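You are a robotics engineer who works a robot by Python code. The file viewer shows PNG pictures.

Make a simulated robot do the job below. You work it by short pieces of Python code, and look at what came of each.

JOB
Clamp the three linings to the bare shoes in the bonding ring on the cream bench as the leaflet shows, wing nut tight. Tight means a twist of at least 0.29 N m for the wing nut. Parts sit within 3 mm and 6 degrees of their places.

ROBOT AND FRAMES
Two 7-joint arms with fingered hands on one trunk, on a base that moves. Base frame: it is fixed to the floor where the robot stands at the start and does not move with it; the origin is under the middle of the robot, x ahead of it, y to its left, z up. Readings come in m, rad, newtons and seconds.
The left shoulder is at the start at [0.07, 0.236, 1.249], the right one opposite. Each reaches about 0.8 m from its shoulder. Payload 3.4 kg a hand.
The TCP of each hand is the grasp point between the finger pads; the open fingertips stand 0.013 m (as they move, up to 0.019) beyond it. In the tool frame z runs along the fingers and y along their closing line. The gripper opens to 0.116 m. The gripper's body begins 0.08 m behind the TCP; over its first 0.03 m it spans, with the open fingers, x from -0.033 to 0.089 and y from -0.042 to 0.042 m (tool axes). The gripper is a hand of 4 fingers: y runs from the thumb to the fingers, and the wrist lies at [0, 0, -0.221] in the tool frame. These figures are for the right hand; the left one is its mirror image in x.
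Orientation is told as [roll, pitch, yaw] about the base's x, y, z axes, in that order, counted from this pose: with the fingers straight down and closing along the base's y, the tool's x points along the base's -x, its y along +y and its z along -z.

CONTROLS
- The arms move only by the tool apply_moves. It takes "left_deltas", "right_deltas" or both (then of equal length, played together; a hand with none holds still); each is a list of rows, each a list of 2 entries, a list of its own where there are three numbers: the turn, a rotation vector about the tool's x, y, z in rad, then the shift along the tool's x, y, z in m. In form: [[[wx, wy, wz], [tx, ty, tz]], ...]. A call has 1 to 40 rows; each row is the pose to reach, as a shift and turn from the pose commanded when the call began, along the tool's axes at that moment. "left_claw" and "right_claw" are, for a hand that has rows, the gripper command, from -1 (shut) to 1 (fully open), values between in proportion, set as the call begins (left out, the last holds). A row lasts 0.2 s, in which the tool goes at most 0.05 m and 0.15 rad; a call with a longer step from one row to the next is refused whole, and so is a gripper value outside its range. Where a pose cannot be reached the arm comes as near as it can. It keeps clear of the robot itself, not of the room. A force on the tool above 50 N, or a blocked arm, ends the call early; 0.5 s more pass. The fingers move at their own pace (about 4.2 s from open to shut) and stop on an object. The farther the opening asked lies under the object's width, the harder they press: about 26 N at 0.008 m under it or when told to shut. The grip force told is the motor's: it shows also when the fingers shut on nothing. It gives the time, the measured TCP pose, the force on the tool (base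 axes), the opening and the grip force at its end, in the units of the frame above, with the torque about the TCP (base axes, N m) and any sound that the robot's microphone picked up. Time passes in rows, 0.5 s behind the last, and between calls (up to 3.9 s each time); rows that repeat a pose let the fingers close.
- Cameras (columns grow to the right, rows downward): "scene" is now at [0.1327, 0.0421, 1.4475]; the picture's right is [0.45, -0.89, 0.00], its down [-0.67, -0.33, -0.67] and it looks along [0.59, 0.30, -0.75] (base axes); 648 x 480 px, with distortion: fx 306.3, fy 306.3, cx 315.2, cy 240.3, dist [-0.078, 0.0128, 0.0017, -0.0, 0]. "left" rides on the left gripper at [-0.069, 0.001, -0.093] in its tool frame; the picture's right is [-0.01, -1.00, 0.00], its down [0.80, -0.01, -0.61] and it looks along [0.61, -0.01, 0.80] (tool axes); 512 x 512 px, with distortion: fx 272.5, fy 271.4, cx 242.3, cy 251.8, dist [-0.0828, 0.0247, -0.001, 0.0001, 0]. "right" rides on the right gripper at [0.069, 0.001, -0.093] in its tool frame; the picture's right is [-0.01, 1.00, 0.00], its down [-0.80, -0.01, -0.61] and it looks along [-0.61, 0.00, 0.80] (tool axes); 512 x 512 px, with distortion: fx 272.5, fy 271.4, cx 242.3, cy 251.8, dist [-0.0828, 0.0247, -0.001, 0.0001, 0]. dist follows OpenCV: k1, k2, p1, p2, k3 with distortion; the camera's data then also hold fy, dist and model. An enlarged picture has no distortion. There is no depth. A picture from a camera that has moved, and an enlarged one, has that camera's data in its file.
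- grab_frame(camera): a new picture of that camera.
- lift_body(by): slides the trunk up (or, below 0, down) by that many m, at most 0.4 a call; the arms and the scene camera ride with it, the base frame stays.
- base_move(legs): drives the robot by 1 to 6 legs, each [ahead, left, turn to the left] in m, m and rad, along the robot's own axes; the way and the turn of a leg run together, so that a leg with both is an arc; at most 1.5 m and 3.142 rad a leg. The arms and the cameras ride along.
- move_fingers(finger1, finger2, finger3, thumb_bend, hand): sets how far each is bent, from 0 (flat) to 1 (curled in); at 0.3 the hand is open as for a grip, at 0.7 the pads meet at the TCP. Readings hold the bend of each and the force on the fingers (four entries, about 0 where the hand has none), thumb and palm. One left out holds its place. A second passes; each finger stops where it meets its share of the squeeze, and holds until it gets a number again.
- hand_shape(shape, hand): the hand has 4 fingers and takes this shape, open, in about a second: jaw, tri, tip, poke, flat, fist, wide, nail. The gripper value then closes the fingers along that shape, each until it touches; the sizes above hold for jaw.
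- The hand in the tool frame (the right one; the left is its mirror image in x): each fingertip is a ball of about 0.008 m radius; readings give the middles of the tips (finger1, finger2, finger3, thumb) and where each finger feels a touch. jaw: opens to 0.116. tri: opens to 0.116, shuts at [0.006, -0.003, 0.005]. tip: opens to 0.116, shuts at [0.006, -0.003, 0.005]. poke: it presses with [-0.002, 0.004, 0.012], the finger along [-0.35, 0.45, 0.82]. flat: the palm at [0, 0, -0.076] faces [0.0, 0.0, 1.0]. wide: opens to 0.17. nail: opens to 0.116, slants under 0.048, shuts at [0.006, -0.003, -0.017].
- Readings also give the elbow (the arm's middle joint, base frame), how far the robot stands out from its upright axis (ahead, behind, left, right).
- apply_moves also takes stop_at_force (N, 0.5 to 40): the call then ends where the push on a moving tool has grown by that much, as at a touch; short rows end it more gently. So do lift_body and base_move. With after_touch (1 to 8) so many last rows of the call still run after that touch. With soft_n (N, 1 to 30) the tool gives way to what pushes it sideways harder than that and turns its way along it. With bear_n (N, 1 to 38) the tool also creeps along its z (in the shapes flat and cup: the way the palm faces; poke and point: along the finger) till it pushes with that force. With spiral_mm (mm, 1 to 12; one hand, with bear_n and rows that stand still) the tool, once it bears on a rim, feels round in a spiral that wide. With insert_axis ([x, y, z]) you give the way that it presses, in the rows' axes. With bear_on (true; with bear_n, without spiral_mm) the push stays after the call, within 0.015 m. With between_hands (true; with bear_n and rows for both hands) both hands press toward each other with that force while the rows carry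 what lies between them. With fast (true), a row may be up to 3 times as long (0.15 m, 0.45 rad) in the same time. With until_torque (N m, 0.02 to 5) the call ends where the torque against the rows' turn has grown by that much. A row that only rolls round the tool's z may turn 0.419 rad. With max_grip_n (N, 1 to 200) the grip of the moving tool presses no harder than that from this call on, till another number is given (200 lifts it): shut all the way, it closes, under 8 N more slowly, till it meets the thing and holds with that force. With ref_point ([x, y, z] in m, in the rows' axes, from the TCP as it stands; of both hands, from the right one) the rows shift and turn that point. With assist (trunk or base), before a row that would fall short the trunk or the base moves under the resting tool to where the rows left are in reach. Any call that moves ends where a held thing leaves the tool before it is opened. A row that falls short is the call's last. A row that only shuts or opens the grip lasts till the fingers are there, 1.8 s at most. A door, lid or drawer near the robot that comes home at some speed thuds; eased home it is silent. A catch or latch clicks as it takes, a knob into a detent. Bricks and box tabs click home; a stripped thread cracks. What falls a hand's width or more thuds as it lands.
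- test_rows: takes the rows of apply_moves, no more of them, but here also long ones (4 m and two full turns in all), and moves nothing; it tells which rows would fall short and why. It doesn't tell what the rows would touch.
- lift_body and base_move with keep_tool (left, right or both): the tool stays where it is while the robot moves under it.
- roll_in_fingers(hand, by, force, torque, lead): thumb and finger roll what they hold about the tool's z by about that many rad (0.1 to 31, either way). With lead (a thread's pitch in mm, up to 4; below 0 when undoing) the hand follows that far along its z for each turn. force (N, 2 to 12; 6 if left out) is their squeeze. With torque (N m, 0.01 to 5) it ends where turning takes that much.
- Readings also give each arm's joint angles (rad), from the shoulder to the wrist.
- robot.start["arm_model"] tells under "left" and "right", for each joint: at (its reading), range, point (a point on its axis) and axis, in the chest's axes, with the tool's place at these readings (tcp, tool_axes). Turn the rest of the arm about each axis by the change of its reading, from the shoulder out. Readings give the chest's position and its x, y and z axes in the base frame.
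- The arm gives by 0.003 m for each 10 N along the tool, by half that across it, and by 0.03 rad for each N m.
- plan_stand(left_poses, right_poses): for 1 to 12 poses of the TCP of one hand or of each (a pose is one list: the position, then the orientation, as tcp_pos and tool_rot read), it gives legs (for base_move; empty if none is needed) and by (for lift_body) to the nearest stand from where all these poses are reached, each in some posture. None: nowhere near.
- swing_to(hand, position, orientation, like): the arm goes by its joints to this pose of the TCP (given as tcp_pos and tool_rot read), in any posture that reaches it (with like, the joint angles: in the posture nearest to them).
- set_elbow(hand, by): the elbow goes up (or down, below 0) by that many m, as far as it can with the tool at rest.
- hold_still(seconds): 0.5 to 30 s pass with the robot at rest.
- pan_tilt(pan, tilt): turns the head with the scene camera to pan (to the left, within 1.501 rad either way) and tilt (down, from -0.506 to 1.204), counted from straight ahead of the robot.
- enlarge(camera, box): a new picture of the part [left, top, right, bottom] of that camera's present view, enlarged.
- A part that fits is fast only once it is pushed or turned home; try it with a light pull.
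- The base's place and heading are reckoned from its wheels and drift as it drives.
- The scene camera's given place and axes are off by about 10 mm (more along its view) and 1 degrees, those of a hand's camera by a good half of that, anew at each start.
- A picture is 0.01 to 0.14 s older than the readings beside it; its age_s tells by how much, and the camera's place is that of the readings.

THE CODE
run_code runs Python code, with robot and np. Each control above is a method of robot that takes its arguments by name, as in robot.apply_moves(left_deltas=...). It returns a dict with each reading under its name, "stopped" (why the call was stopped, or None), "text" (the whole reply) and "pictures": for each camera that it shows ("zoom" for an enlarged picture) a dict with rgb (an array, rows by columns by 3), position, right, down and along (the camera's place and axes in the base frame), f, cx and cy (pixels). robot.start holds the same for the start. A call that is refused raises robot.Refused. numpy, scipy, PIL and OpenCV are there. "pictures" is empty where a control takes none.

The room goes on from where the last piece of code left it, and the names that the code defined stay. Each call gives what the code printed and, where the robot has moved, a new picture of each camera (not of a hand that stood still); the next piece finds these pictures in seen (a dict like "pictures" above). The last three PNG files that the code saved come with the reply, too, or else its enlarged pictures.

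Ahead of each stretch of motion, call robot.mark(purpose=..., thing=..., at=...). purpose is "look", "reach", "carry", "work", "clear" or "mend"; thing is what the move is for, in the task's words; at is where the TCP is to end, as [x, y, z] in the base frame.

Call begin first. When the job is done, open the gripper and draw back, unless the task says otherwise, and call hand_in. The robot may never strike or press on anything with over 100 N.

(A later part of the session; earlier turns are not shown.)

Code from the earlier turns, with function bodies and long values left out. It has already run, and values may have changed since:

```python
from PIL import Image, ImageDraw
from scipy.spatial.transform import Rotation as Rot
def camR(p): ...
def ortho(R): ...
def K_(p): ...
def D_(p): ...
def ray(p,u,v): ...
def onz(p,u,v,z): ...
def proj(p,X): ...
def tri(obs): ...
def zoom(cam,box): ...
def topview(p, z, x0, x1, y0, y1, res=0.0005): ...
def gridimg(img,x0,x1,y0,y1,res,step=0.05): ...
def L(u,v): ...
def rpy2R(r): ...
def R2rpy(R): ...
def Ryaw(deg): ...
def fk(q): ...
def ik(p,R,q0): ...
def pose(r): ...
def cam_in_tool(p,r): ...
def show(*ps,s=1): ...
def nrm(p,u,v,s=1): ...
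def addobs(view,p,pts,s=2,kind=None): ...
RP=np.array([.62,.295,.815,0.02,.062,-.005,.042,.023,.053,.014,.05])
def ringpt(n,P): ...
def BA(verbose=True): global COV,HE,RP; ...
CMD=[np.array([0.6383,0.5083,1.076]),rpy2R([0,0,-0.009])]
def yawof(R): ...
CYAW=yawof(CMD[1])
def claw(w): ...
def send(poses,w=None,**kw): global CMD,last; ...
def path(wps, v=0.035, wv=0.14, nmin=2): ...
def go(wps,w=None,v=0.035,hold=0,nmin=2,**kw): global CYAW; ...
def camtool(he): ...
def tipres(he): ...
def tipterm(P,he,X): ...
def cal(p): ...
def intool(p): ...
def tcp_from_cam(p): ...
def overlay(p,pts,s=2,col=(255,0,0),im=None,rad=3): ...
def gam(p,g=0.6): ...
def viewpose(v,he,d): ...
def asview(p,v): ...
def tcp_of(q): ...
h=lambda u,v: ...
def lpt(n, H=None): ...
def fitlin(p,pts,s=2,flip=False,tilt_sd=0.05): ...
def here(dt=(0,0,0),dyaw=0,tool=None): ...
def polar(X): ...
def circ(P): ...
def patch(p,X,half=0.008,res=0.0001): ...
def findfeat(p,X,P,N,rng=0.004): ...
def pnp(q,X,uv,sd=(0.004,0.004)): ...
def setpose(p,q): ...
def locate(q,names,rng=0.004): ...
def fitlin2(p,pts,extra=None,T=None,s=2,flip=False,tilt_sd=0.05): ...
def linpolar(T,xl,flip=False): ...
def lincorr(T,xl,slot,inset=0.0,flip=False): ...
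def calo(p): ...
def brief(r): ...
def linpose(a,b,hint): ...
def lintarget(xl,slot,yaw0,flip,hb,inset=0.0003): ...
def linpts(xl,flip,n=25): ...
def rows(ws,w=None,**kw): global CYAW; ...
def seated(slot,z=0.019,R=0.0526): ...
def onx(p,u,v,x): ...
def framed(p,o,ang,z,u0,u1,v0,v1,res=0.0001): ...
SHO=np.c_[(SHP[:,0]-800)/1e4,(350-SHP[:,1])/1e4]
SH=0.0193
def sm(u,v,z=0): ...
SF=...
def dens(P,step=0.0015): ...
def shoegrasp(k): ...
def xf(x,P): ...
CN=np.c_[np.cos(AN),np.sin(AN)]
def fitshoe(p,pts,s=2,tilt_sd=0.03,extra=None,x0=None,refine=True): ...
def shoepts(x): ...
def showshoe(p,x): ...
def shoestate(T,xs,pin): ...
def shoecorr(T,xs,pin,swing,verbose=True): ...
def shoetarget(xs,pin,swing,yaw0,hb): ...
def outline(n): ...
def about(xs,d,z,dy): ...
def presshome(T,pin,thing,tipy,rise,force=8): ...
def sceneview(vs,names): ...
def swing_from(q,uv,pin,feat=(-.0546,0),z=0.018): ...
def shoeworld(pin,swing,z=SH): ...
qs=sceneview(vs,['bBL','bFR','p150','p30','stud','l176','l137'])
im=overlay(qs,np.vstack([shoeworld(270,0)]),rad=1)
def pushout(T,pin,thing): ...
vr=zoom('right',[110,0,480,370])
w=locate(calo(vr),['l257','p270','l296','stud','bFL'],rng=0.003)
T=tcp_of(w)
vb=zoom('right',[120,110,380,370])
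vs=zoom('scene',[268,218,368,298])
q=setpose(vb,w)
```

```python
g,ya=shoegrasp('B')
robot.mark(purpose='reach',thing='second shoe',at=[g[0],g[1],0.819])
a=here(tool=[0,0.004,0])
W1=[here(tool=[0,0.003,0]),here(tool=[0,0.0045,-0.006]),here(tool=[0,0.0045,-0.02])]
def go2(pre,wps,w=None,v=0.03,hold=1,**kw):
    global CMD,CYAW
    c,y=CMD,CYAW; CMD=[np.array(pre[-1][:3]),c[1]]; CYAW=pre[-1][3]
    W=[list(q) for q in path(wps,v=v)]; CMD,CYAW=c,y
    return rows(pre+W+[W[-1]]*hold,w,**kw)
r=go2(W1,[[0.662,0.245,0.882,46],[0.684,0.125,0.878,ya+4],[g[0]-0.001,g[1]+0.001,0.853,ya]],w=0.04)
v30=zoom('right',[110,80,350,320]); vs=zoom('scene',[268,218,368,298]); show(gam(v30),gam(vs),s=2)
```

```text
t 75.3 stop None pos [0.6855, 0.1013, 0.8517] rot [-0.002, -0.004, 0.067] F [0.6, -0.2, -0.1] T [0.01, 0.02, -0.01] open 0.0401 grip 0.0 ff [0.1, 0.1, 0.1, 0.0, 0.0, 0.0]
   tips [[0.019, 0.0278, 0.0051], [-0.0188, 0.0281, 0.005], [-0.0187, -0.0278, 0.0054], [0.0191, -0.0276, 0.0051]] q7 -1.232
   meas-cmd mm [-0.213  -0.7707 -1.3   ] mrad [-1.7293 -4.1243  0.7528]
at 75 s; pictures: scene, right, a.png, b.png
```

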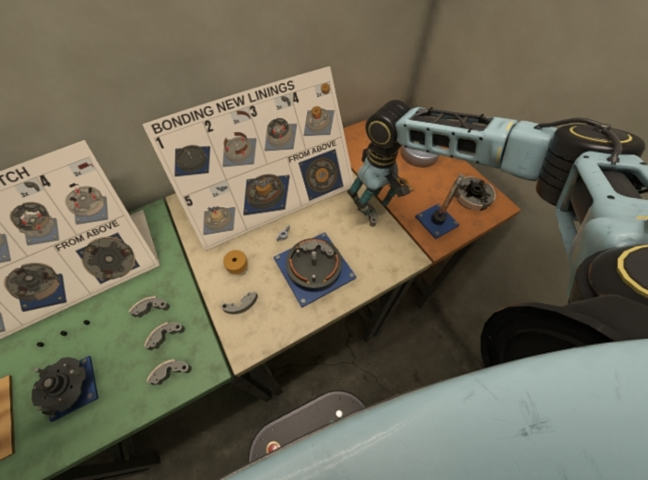

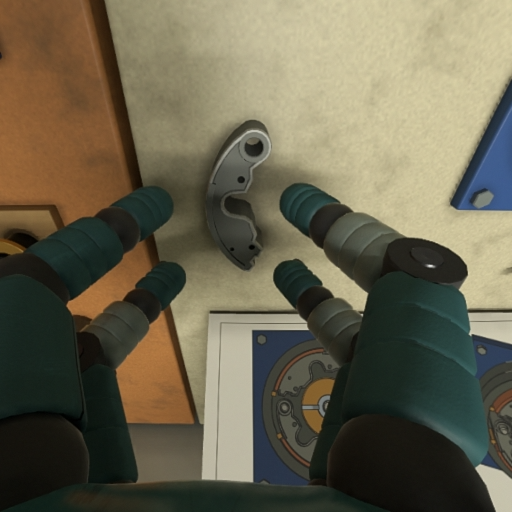

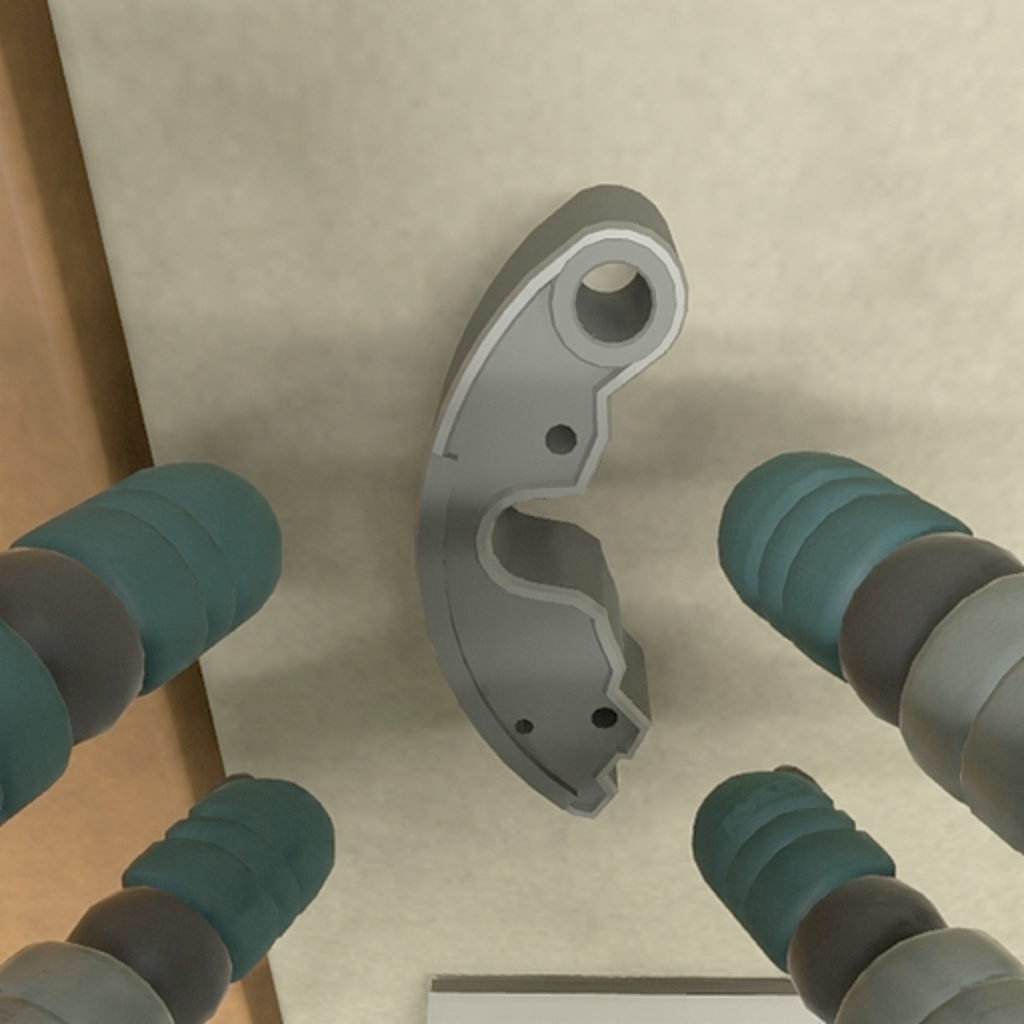

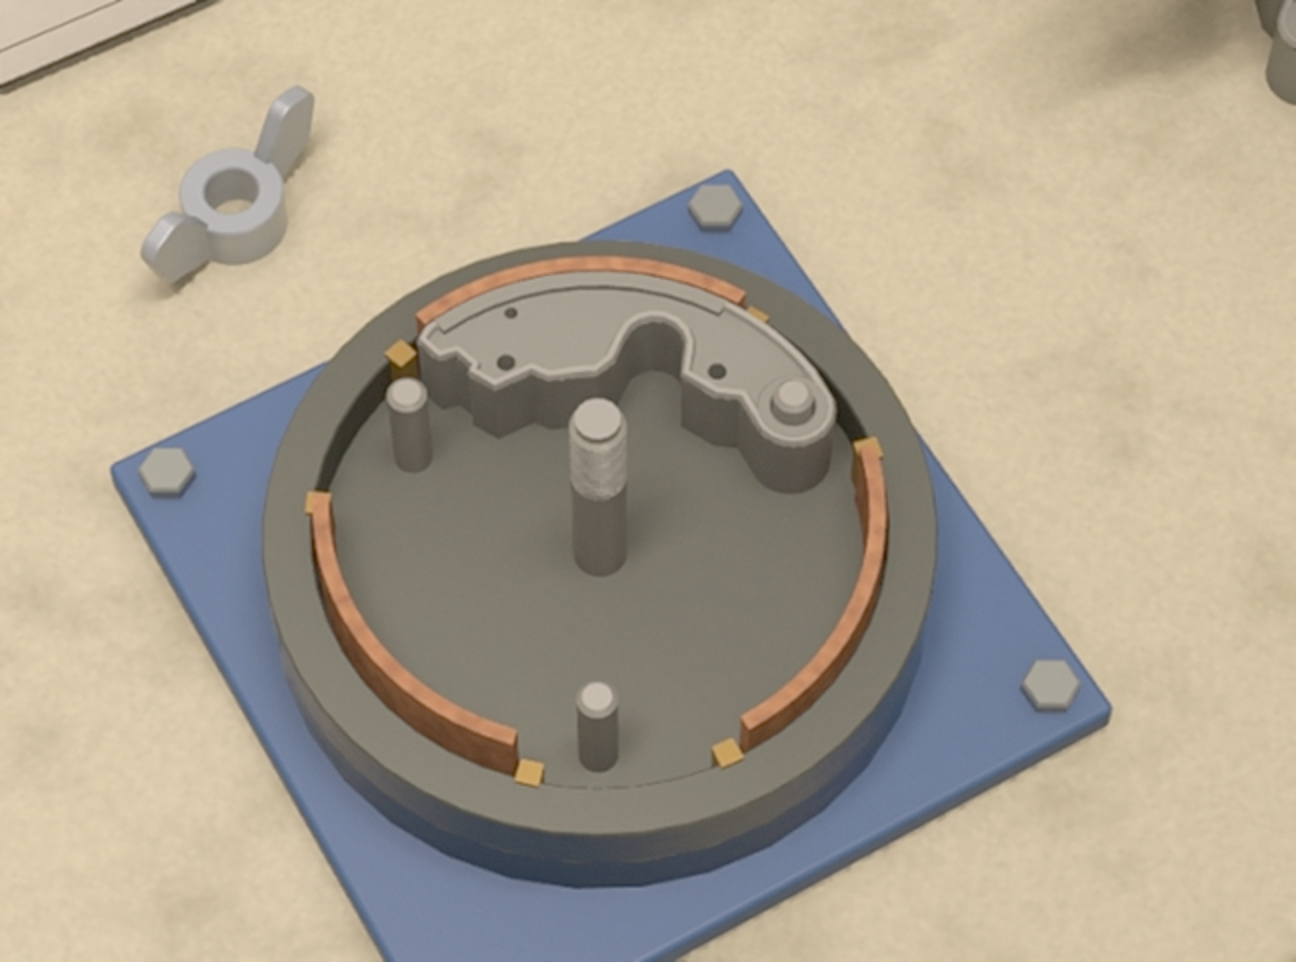

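```python
qs=sceneview(vs,['bBL','bFR','bBR','p150','p30','p270','stud','l176','l137','l17']); swing_from(qs,(505.5,362),270)
print('lining tops inner',polar([onz(qs,*h(*uv),RP[2]+0.0185) for uv in [(740,716),(848,610),(861,452),(516,731),(372,643),(329,494)]]))
CTILT=0.0
def rows(ws,w=None,tilt=None,**kw):
    global CYAW,CTILT
    t1=CTILT if tilt is None else tilt; n=len(ws); ts=CTILT+(t1-CTILT)*np.clip((np.arange(n)-1)/max(1,n-5),0,1)
    ts[-1]=t1
    r=send([(np.array(q[:3]),Ryaw(q[3])@Rot.from_rotvec([0,np.radians(t),0]).as_matrix()) for q,t in zip(ws,ts)],w,**kw); CYAW=ws[-1][3]; CTILT=t1; return r
def go(wps,w=None,v=0.035,hold=0,nmin=2,**kw):
    W=[list(q) for q in path(wps,v=v,nmin=nmin)]; return rows(W+[W[-1]]*hold,w,**kw)
def autoshoe(p,x0,rng=0.004,tilt_sd=0.004):
    q=intool(p); pts={}
    F=findfeat(q,xf(x0,SF['hole'][0]),CN*SF['hole'][1],CN,rng); x0=x0.copy(); x0[:3]+=F[0]-xf(x0,SF['hole'][0]); sc=[]
    for n in SF:
        F=findfeat(q,xf(x0,SF[n][0]),CN*SF[n][1],CN,0.002); pts[n]=(proj(q,F[0])[0]+.5)*2-.5; sc.append(F[1])
    print('scores',np.round(sc,2)); assert min(sc)>0.45
    return fitshoe(p,pts,tilt_sd=tilt_sd,x0=x0)
def graspshoe(x,ztop=0.0008):
    assert np.abs(x[:2]).max()<0.007
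    a=here(tool=[x[0]*0.85,x[1]*0.7,0],dyaw=-np.degrees(x[5]))
    go([[a[0],a[1],a[2]-0.012,a[3]],[a[0],a[1],a[2]-(x[2]-ztop-0.0005),a[3]]],v=0.01,hold=0,w=0.034)
    p=zoom('right',[110,110,350,350]); show(gam(p),s=2)
    x=autoshoe(p,np.array([0,0,ztop,0,0,0.]))
    assert np.abs(x[:3]).max()<0.005
    go([here(tool=[x[0]*0.7,x[1]*0.7,np.clip(x[2]-ztop,-0.0015,0.0015)])],w=0,hold=3,max_grip_n=10)
    p=zoom('right',[110,110,350,350]); xs=autoshoe(p,np.array([0,0,ztop,0,0,0.]),tilt_sd=0.015); show(showshoe(p,xs)); return xs
x=fitshoe(v30,dict(hole=(614,303),h1=(561,439),h2=(604,717),h3=(524,727)),tilt_sd=0.004)
xs=graspshoe(x)
```

```text
{'bBL': (0.68, [-0.1, -0.0]), 'bFR': (0.69, [0.1, 0.2]), 'bBR': (0.56, [0.1, 0.1]), 'p150': (0.81, [0.1, -0.2]), 'p30': (0.7, [0.1, 0.4]), 'p270': (0.64, [-0.0, -0.2]), 'stud': (0.64, [-0.1, 0.5]), 'l176': (0.87, [0.0, -0.1]), 'l137': (0.96, [0.1, -0.2]), 'l17': (0.89, [-0.3, -0.4])}
swing -1.32 dist 54.4 (model 54.6) to next pin 20.4
lining tops inner [[ 49.8502 180.5765  18.5   ]
 [ 50.0783 214.1024  18.5   ]
 [ 49.5488 252.5739  18.5   ]
 [ 48.1246 132.7989  18.5   ]
 [ 49.5945  95.4619  18.5   ]
 [ 49.5878  58.1123  18.5   ]]
t mm [ 0.9686  2.1674 32.917 ] rot deg [-0.0108 -0.0349  0.3539] res [ 0.3 -0.3 -0.5  0.6 -0.  -0.1  0.1 -0.1 -0.  -0.2]
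t 76.7 stop None pos [0.6862, 0.1039, 0.8201] rot [0.0, 0.003, 0.062] F [0.5, 0.2, 0.4] T [0.0, 0.02, -0.03] open 0.0332 grip 0.1 ff [0.1, 0.0, 0.0, 0.1, 0.0, 0.0]
   tips [[0.0198, 0.0252, 0.0056], [-0.0186, 0.0246, 0.0052], [-0.0188, -0.0252, 0.0034], [0.0193, -0.0253, 0.0055]] q7 -1.239
   meas-cmd mm [ 1.4089  0.3699 -1.283 ] mrad [-0.183   2.9944  1.9328]
scores [1.01 1.11 1.07 0.83]
t mm [ 0.7995 -0.2469  0.5656] rot deg [ 0.0062 -0.0478 -0.1029] res [ 0.7  0.5 -1.1 -0.6  0.9 -0.  -0.4 -0.   0.  -0.2]
t 78.6 stop None pos [0.685, 0.1022, 0.8197] rot [0.0, 0.002, 0.062] F [0.43, -0.05, -0.14] T [0.0, 0.0, -0.02] open 0.018 grip 10.1 ff [9.4, 9.4, 7.5, 0.0, 10.7, 0.0]
   tips [[0.0192, 0.0176, 0.0048], [-0.0189, 0.0186, 0.0053], [-0.019, -0.0173, 0.0041], [0.0188, -0.0159, 0.0038]] q7 -1.243
    {'right_touch': [[0.0217, 0.0132, 0.0048], [-0.0198, 0.0134, 0.0054], [-0.017, -0.0112, 0.0037], [0.017, -0.0099, 0.0042]]}
   meas-cmd mm [ 0.7572 -1.124  -1.9174] mrad [-0.122   1.9963  1.9328]
scores [1.   1.11 0.32 0.18]
Traceback (most recent call last):
  File "code62", line 29, in <module>
    xs=graspshoe(x)
  File "code62", line 27, in graspshoe
    p=zoom('right',[110,110,350,350]); xs=autoshoe(p,np.array([0,0,ztop,0,0,0.]),tilt_sd=0.015); show(showshoe(p,xs)); return xs
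                                          ~~~~~~~~^^^^^^^^^^^^^^^^^^^^^^^^^^^^^^^^^^^^^^^^^^^^^
  File "code62", line 17, in autoshoe
    print('scores',np.round(sc,2)); assert min(sc)>0.45
                                           ^^^^^^^^^^^^
AssertionError
at 79 s; pictures: scene, right, a.png
```

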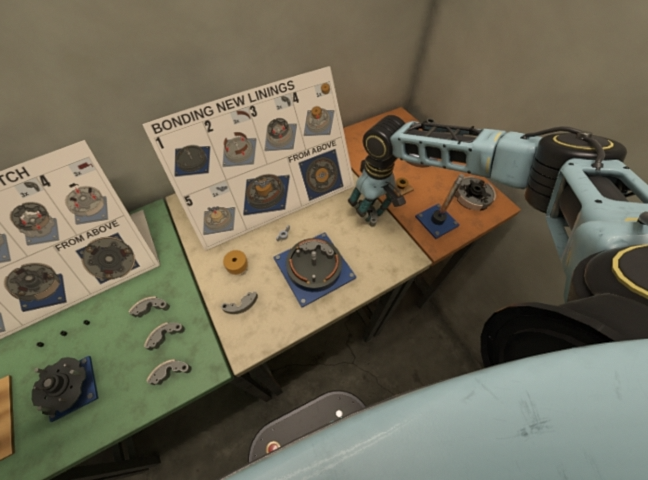

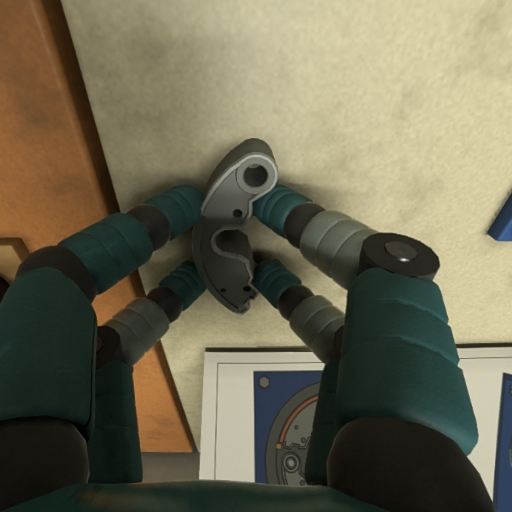

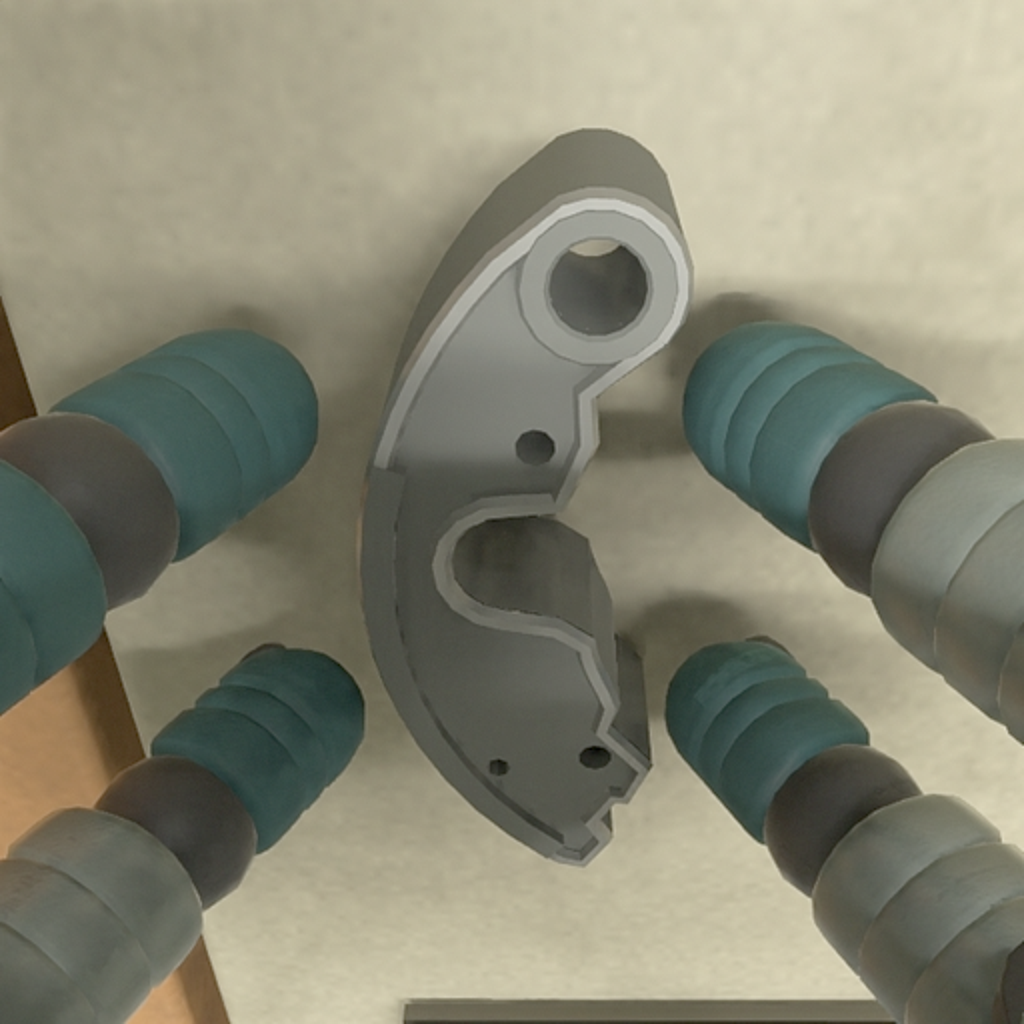

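```python
def autoshoe(p,x0,rng=0.004,tilt_sd=0.004):
    q=intool(p); pts={}; x0=x0.copy()
    F=findfeat(q,xf(x0,SF['hole'][0]),CN*SF['hole'][1],CN,rng)[0]; x0[:3]+=F-xf(x0,SF['hole'][0])
    G=findfeat(q,xf(x0,SF['h2'][0]),CN*SF['h2'][1],CN,0.005)[0]; x0[5]=np.arctan2((F-G)[1],(F-G)[0]); x0[:3]+=F-xf(x0,SF['hole'][0]); sc=[]
    for n in SF:
        F=findfeat(q,xf(x0,SF[n][0]),CN*SF[n][1],CN,0.002); pts[n]=(proj(q,F[0])[0]+.5)*2-.5; sc.append(F[1])
    print('scores',np.round(sc,2)); assert min(sc)>0.45
    return fitshoe(p,pts,tilt_sd=tilt_sd,x0=x0)
p=zoom('right',[110,110,350,350]); xs=autoshoe(p,np.zeros(6),tilt_sd=0.015)
def Rof(y,t): return Ryaw(y)@Rot.from_rotvec([0,np.radians(t),0]).as_matrix()
def shoetarget(xs,pin,swing,yaw0,hb,tilt=0):
    d,dy=shoecorr((np.zeros(3),Rof(yaw0,tilt)),xs,pin,swing,False); return [d[0],d[1],d[2]+hb,yaw0+dy]
assert np.abs(np.degrees(xs[3:5])).max()<1.5
tl=-1.0-np.degrees(xs[4])
tg=shoetarget(xs,150,1.1,-63,0.0295,tl); print(tg,tl)
robot.mark(purpose='carry',thing='second shoe onto its pin',at=[tg[0],tg[1],tg[2]-0.019])
r=go([[0.682,0.108,0.855,2],[0.615,0.20,0.889,-38],[tg[0]-0.001,tg[1]-0.005,0.886,tg[3]],[tg[0],tg[1]+0.001,tg[2],tg[3]]],v=0.026,hold=1,tilt=tl)
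vb=zoom('right',[110,110,350,350]); vr=zoom('right',[100,0,460,360]); vs=zoom('scene',[268,218,368,298]); show(gam(vb),gam(vr),gam(vs),s=2)
```

```text
scores [1.   1.1  1.04 0.91]
t mm [ 0.4493 -0.0696  1.4259] rot deg [-0.1593 -0.6497  3.0553] res [ 0.4 -0.2 -0.6  0.4 -0.1 -0.1  0.3 -0.1 -0.2 -0.8]
[np.float64(0.5785180140480262), np.float64(0.2809540304066214), np.float64(0.8705129128591006), np.float64(-61.453024818593825)] -0.35031390406313667
t 81.5 stop None pos [0.578, 0.2829, 0.8696] rot [-0.005, -0.009, -1.072] F [0.1, -0.3, -2.5] T [0.04, 0.03, -0.02] open 0.0181 grip 9.9 ff [9.3, 9.8, 8.6, 0.0, 10.1, 0.1]
   tips [[0.0192, 0.0176, 0.0048], [-0.0189, 0.0186, 0.0053], [-0.019, -0.0173, 0.0041], [0.019, -0.0144, 0.0046]] q7 0.593
    {'right_touch': [[0.0214, 0.0126, 0.0049], [-0.0193, 0.0129, 0.0052], [-0.017, -0.012, 0.0042], [0.0162, -0.0093, 0.0044]]}
   meas-cmd mm [-0.518   0.946  -0.9129] mrad [-4.9252  3.0115  0.5198]
at 81 s; pictures: scene, right, a.png, b.png, c.png
```

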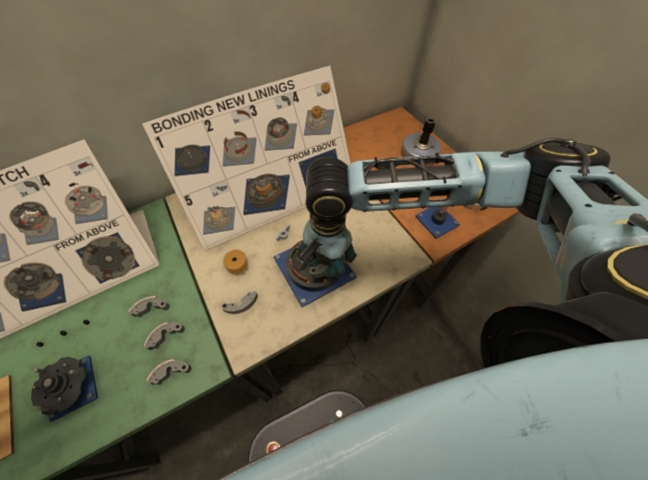

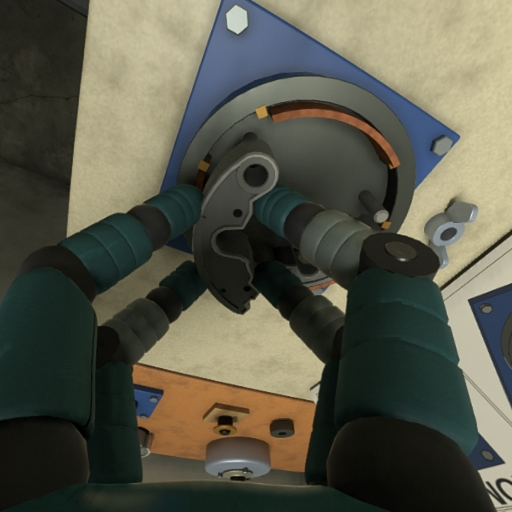

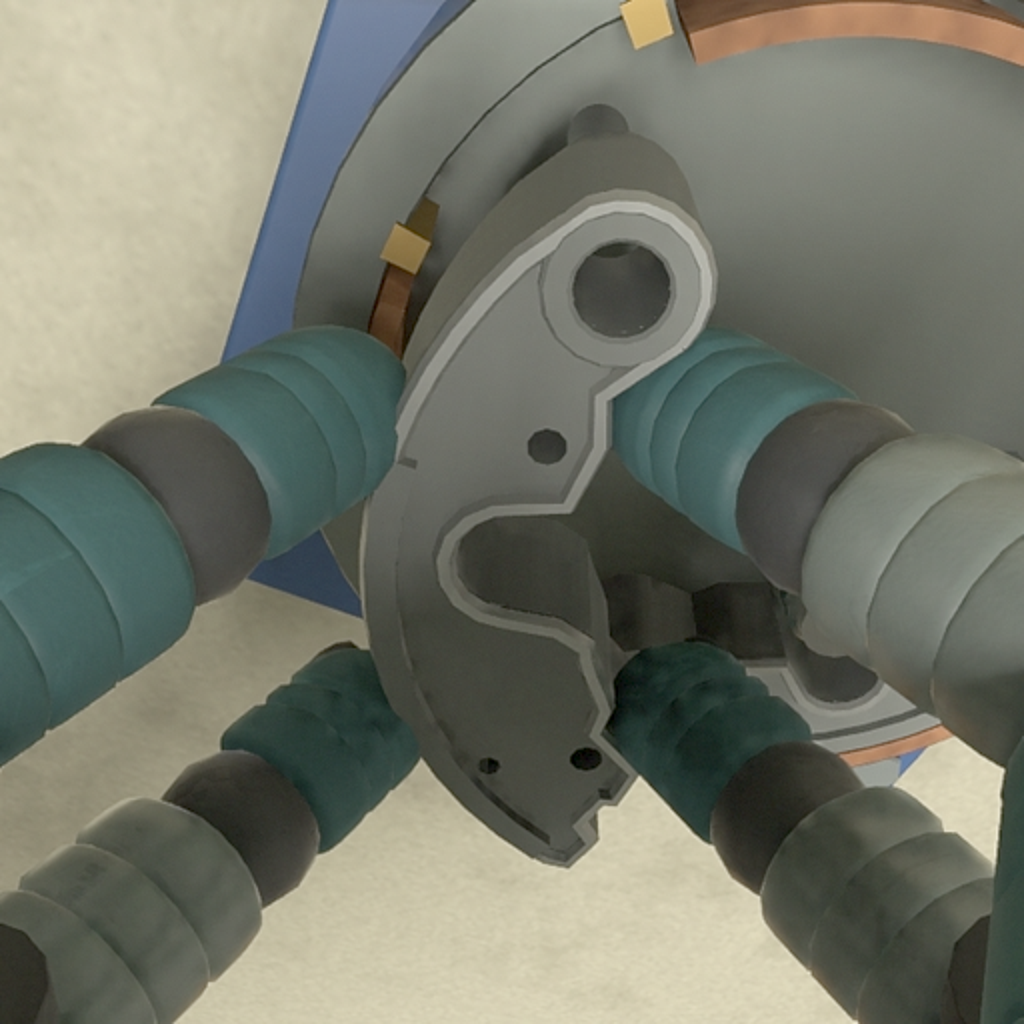

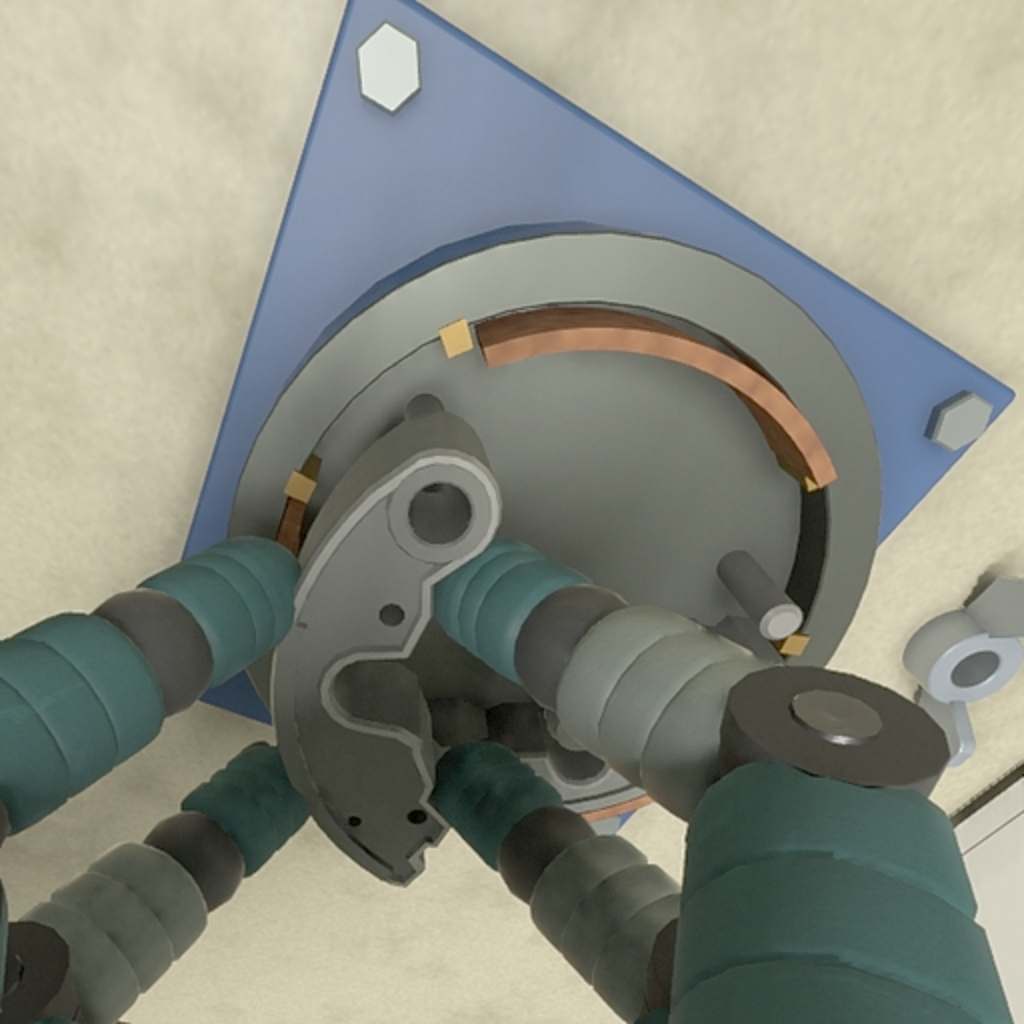

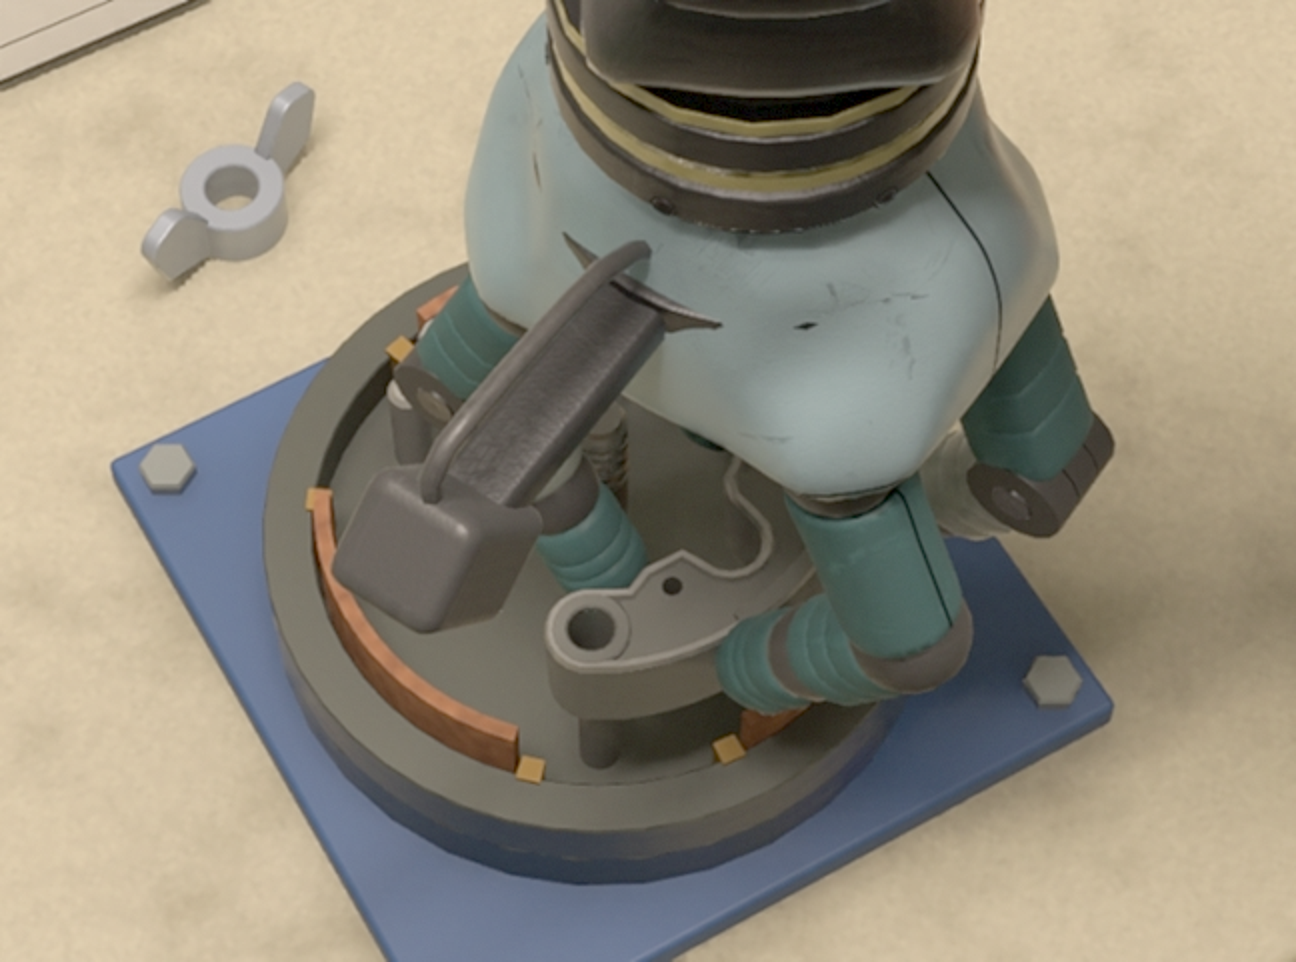

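```python
NB=['bFL','bBL','l137','l176','p30']
w=locate(calo(vr),NB,rng=0.004); T=tcp_of(w); print(T[0],R2rpy(T[1])); OFF=T[0]-tcp_of(cal(vr))[0]
xs=autoshoe(vb,xs,rng=0.002,tilt_sd=0.015)
d,dy=shoecorr(T,xs,150,1.1)
qs=sceneview(vs,['bBL','bFR','l176','l137'])
q=dict(qs); q['rgb']=gam(vs); P=T[0]+shoepts(xs)@T[1].T; n=len(P)//2
im=overlay(q,P[n:],rad=1,col=(0,0,255),im=overlay(q,P[:n],rad=1))
show(showshoe(vb,xs),im.crop((420,480,900,820)).resize((1200,850),Image.BICUBIC))
wb=setpose(vb,w)
X,e=tri([(wb,*h(622,290)),(qs,*h(590,628.5))]); print('eye top tri',polar(X),(X-ringpt('p150',RP))*1e3,e)
X,e=tri([(wb,*h(698,65)),(qs,*h(517.5,727))]); print('L3 tip end inner',polar(X),e)
X,e=tri([(w,*h(821,487)),(qs,*h(329.5,490))]); print('L3 pivot end inner',polar(X),e)
print(polar([onz(w,*h(*uv),X[2]) for uv in [(600,351),(700,373),(770,422)]]))
```

```text
{'bFL': (1.45, [0.1, -0.1]), 'bBL': (0.72, [0.0, 0.0]), 'l137': (1.03, [-0.0, 0.0]), 'l176': (0.88, [0.1, 0.2]), 'p30': (0.76, [-0.1, -0.1])}
[0.579  0.2815 0.8702] [-0.0066 -0.0083 -1.0702]
scores [1.15 1.19 1.11 0.85]
t mm [ 0.7761 -0.0109  0.8967] rot deg [ 0.0228 -0.3436  2.9643] res [ 0.4  0.1 -0.6 -0.1  0.   0.   0.2 -0.1  0.  -0.4]
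eye-pin mm bottom [0.0848 0.7666] top [0.0742 1.0752] eye height 29.7 tip height 30.7 swing 1.33
  outer r at 32,66,100 deg [np.float64(48.4), np.float64(47.7), np.float64(47.5)] tip to next pin centre 8.5 shift [ -0.2104  -0.8507 -29.6786] dyaw -0.23
{'bBL': (0.68, [-0.0, 0.1]), 'bFR': (0.56, [0.1, 0.2]), 'l176': (0.83, [-0.1, -0.1]), 'l137': (0.9, [0.1, -0.1])}
eye top tri [[ 41.6531 148.5224  48.6942]] [ 0.2053  1.0994 25.4432] [9.481553809403912e-06, 9.48155380942288e-06]
L3 tip end inner [[ 47.7832 132.7131  18.0175]] [1.3057718299008778e-05, 1.3057718298895858e-05]
L3 pivot end inner [[49.386  59.7044 21.1017]] [5.943810506345322e-05, 5.943810506332193e-05]
[[ 48.4381 113.6364  21.1017]
 [ 48.3379  94.9833  21.1017]
 [ 48.1864  77.8163  21.1017]]
at 81 s; pictures: a.png, b.png
```

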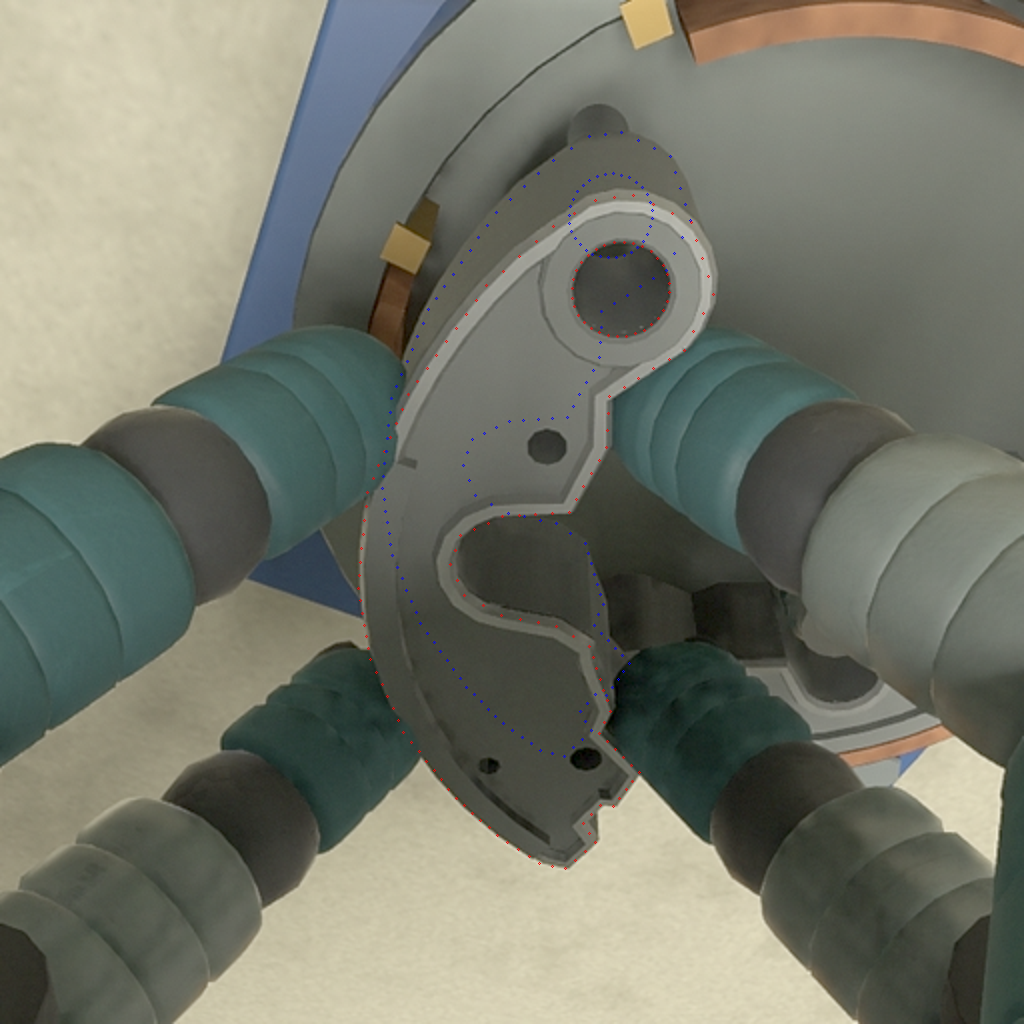

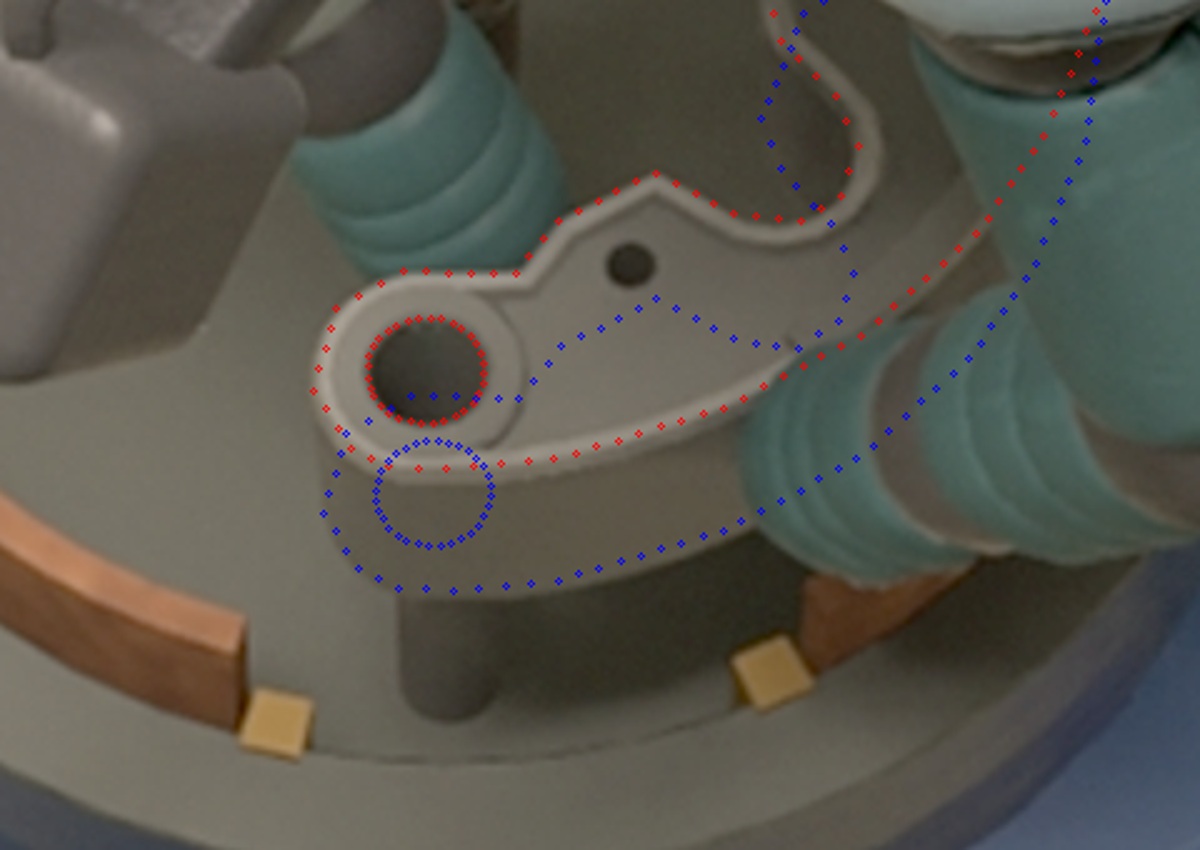

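```python
def look(names,box=[100,0,460,360],rng=0.003):
    global vr,w,T
    vr=zoom('right',box); w=locate(calo(vr),names,rng=rng); T=tcp_of(w); return T
def insert(pin,swing,names,names2):
    global xs
    d,dy=shoecorr(T,xs,pin,swing,False); dz=-d[2]-0.0255
    if dz>0.001 or np.abs(d[:2]).max()>0.0008:
        dz=max(dz,0); rows([here([d[0]*.8,d[1]*.8,-dz*.6],dy),here([d[0]*.8,d[1]*.8,-dz],dy)])
        look(names); d,dy=shoecorr(T,xs,pin,swing)
    assert np.abs(d[:2]).max()<0.0015
    tot=-d[2]-0.008
    r=rows([here([d[0]*.8,d[1]*.8,-z],dy*.8) for z in np.r_[0.0006,np.linspace(0.002,tot,9)]],stop_at_force=4)
    look(names2); shoecorr(T,xs,pin,swing); return r
r=insert(150,0.7,NB,['bFL','bBL','l137','l176','stud'])
vb=zoom('right',[110,110,350,350]); vs=zoom('scene',[268,218,368,298])
show(showshoe(vb,xs),gam(vs))
```

```text
t 82.6 stop None pos [0.5789, 0.2812, 0.8667] rot [-0.001, -0.004, -1.08] F [-0.6, 0.0, -1.6] T [0.01, 0.0, -0.01] open 0.0185 grip 9.9 ff [9.2, 9.8, 8.5, 0.0, 10.1, 0.1]
   tips [[0.0192, 0.0176, 0.0048], [-0.0189, 0.0186, 0.0053], [-0.019, -0.0173, 0.0041], [0.019, -0.0144, 0.0046]] q7 0.593
    {'right_touch': [[0.0217, 0.0133, 0.0059], [-0.0206, 0.013, 0.0037], [-0.0177, -0.0118, 0.0039], [0.0171, -0.0101, 0.0044]]}
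   meas-cmd mm [ 0.7307 -0.0429  0.3656] mrad [1.3965 1.876  3.4922]
{'bFL': (1.39, [-0.0, -0.1]), 'bBL': (0.73, [0.1, 0.1]), 'l137': (1.0, [0.1, 0.1]), 'l176': (0.88, [-0.0, 0.1]), 'p30': (0.75, [-0.2, -0.2])}
eye-pin mm bottom [ 0.4358 -0.0483] top [0.3664 0.092 ] eye height 25.9 tip height 26.5 swing 0.90
  outer r at 32,66,100 deg [np.float64(48.3), np.float64(48.2), np.float64(48.5)] tip to next pin centre 8.6 shift [ -0.5344   0.0016 -25.9238] dyaw -0.20
CMD reset
t 85.3 stop stopped in row 10 (right hand): the force on the tool changed by as much as was asked; the commanded pose now lies on the row's line, as far along as the tool got pos [0.5791, 0.2806, 0.8506] rot [0.002, 0.0, -1.081] F [0.5, 0.7, -0.3] T [0.03, 0.05, -0.03] open 0.0178 grip 9.7 ff [10.4, 10.0, 8.7, 0.0, 12.0, 0.0]
   tips [[0.0194, 0.0177, 0.0033], [-0.0189, 0.0186, 0.0053], [-0.019, -0.0173, 0.0041], [0.0176, -0.0155, 0.0055]] q7 0.588
    {'right_touch': [[0.0216, 0.0132, 0.0055], [-0.0202, 0.0123, 0.0042], [-0.0172, -0.0117, 0.0037], [0.0174, -0.0112, 0.006]]}
   meas-cmd mm [0. 0. 0.] mrad [6.3391 1.0948 5.2766]
{'bFL': (1.32, [-0.3, 0.1]), 'bBL': (0.43, [0.3, 0.8]), 'l137': (0.98, [-0.4, 0.3]), 'l176': (0.87, [-0.1, -0.3]), 'stud': (0.41, [0.6, -0.6])}
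eye-pin mm bottom [-0.4806  0.0523] top [-0.623   0.2571] eye height 11.1 tip height 12.0 swing 0.87
  outer r at 32,66,100 deg [np.float64(49.2), np.float64(48.9), np.float64(48.6)] tip to next pin centre 9.5 shift [  0.412   -0.1091 -11.1381] dyaw -0.17
at 85 s; pictures: scene, right, a.png, b.png
```

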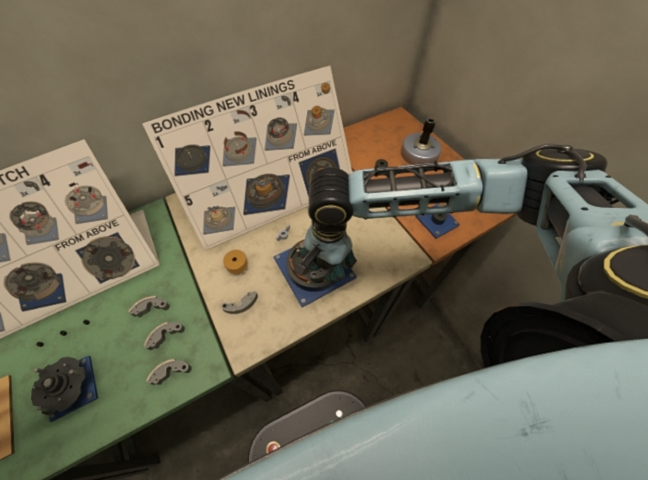

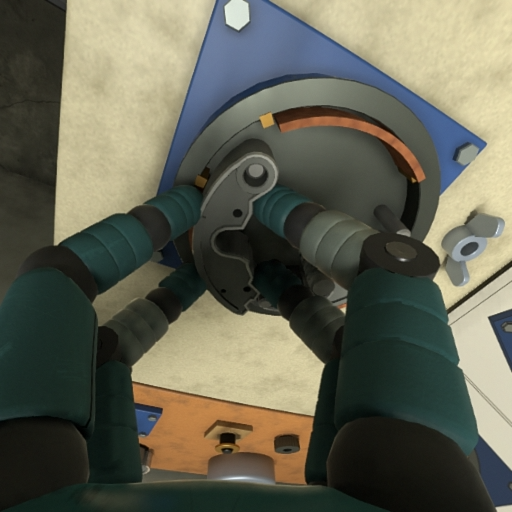

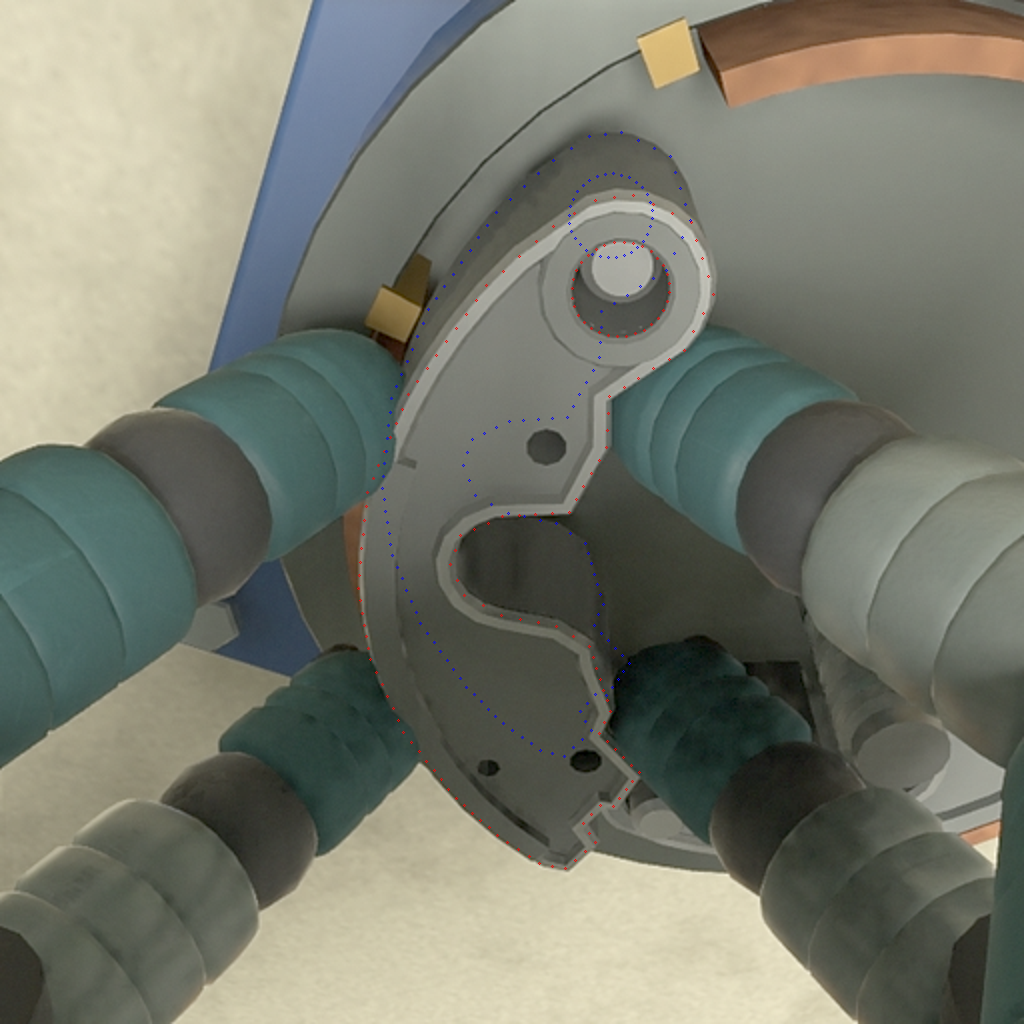

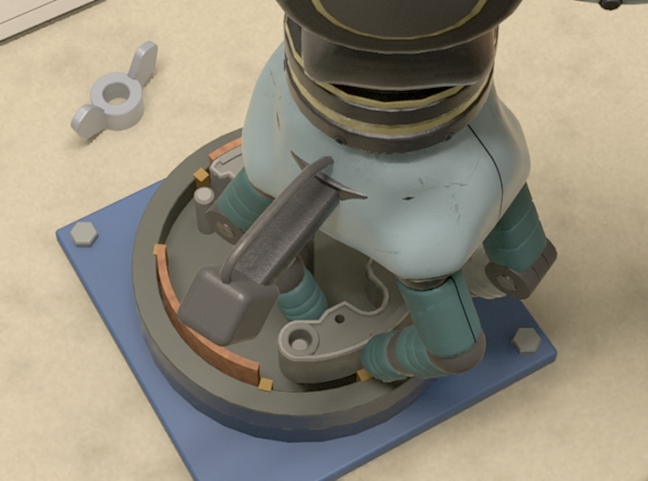

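```python
robot.mark(purpose='clear',thing='second shoe',at=here()[:3])
r=rows([here([0,0,0.0003])],w=0.028)
look(['bFL','bBL','l137','l176','p150'],box=[130,0,490,360])
vb=zoom('right',[110,110,350,350]); vs=zoom('scene',[268,218,368,298])
show(gam(vb),gam(vs),s=2)
x=autoshoe(vb,xs+[0,0,0.008,0,0,0],tilt_sd=0.1); shoecorr(T,x,150,0)
```

```text
t 86.5 stop None pos [0.5793, 0.2811, 0.8514] rot [0.0, -0.005, -1.081] F [-0.5, 0.1, 0.3] T [0.01, -0.04, 0.02] open 0.0269 grip 0.1 ff [0.0, 0.0, 0.0, 0.0, 0.0, 0.1]
   tips [[0.019, 0.0221, 0.005], [-0.0193, 0.0226, 0.0053], [-0.0196, -0.0217, 0.0051], [0.0188, -0.0214, 0.0049]] q7 0.586
   meas-cmd mm [0.2 0.5 0.5] mrad [0.9845 0.5215 5.2705]
{'bFL': (1.21, [-0.0, -0.1]), 'bBL': (0.73, [0.0, 0.0]), 'l137': (1.02, [-0.1, 0.2]), 'l176': (0.9, [0.3, 0.2]), 'p150': (0.77, [-0.1, -0.3])}
scores [0.74 1.07 0.95 0.79]
t mm [ 0.6254 -0.4612  4.8208] rot deg [-0.5207  4.1688  4.2438] res [ 0.5  0.5 -0.9 -0.8 -0.1 -0.   0.4  0.3 -0.1  0.7]
eye-pin mm bottom [-0.4605  0.5884] top [-0.0157 -0.6845] eye height 8.8 tip height 3.8 swing -0.41
  outer r at 32,66,100 deg [np.float64(49.8), np.float64(49.3), np.float64(49.0)] tip to next pin centre 10.9 shift [ 0.6094 -0.2943 -8.7871] dyaw 0.41
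at 87 s; pictures: scene, right, a.png, b.png
```

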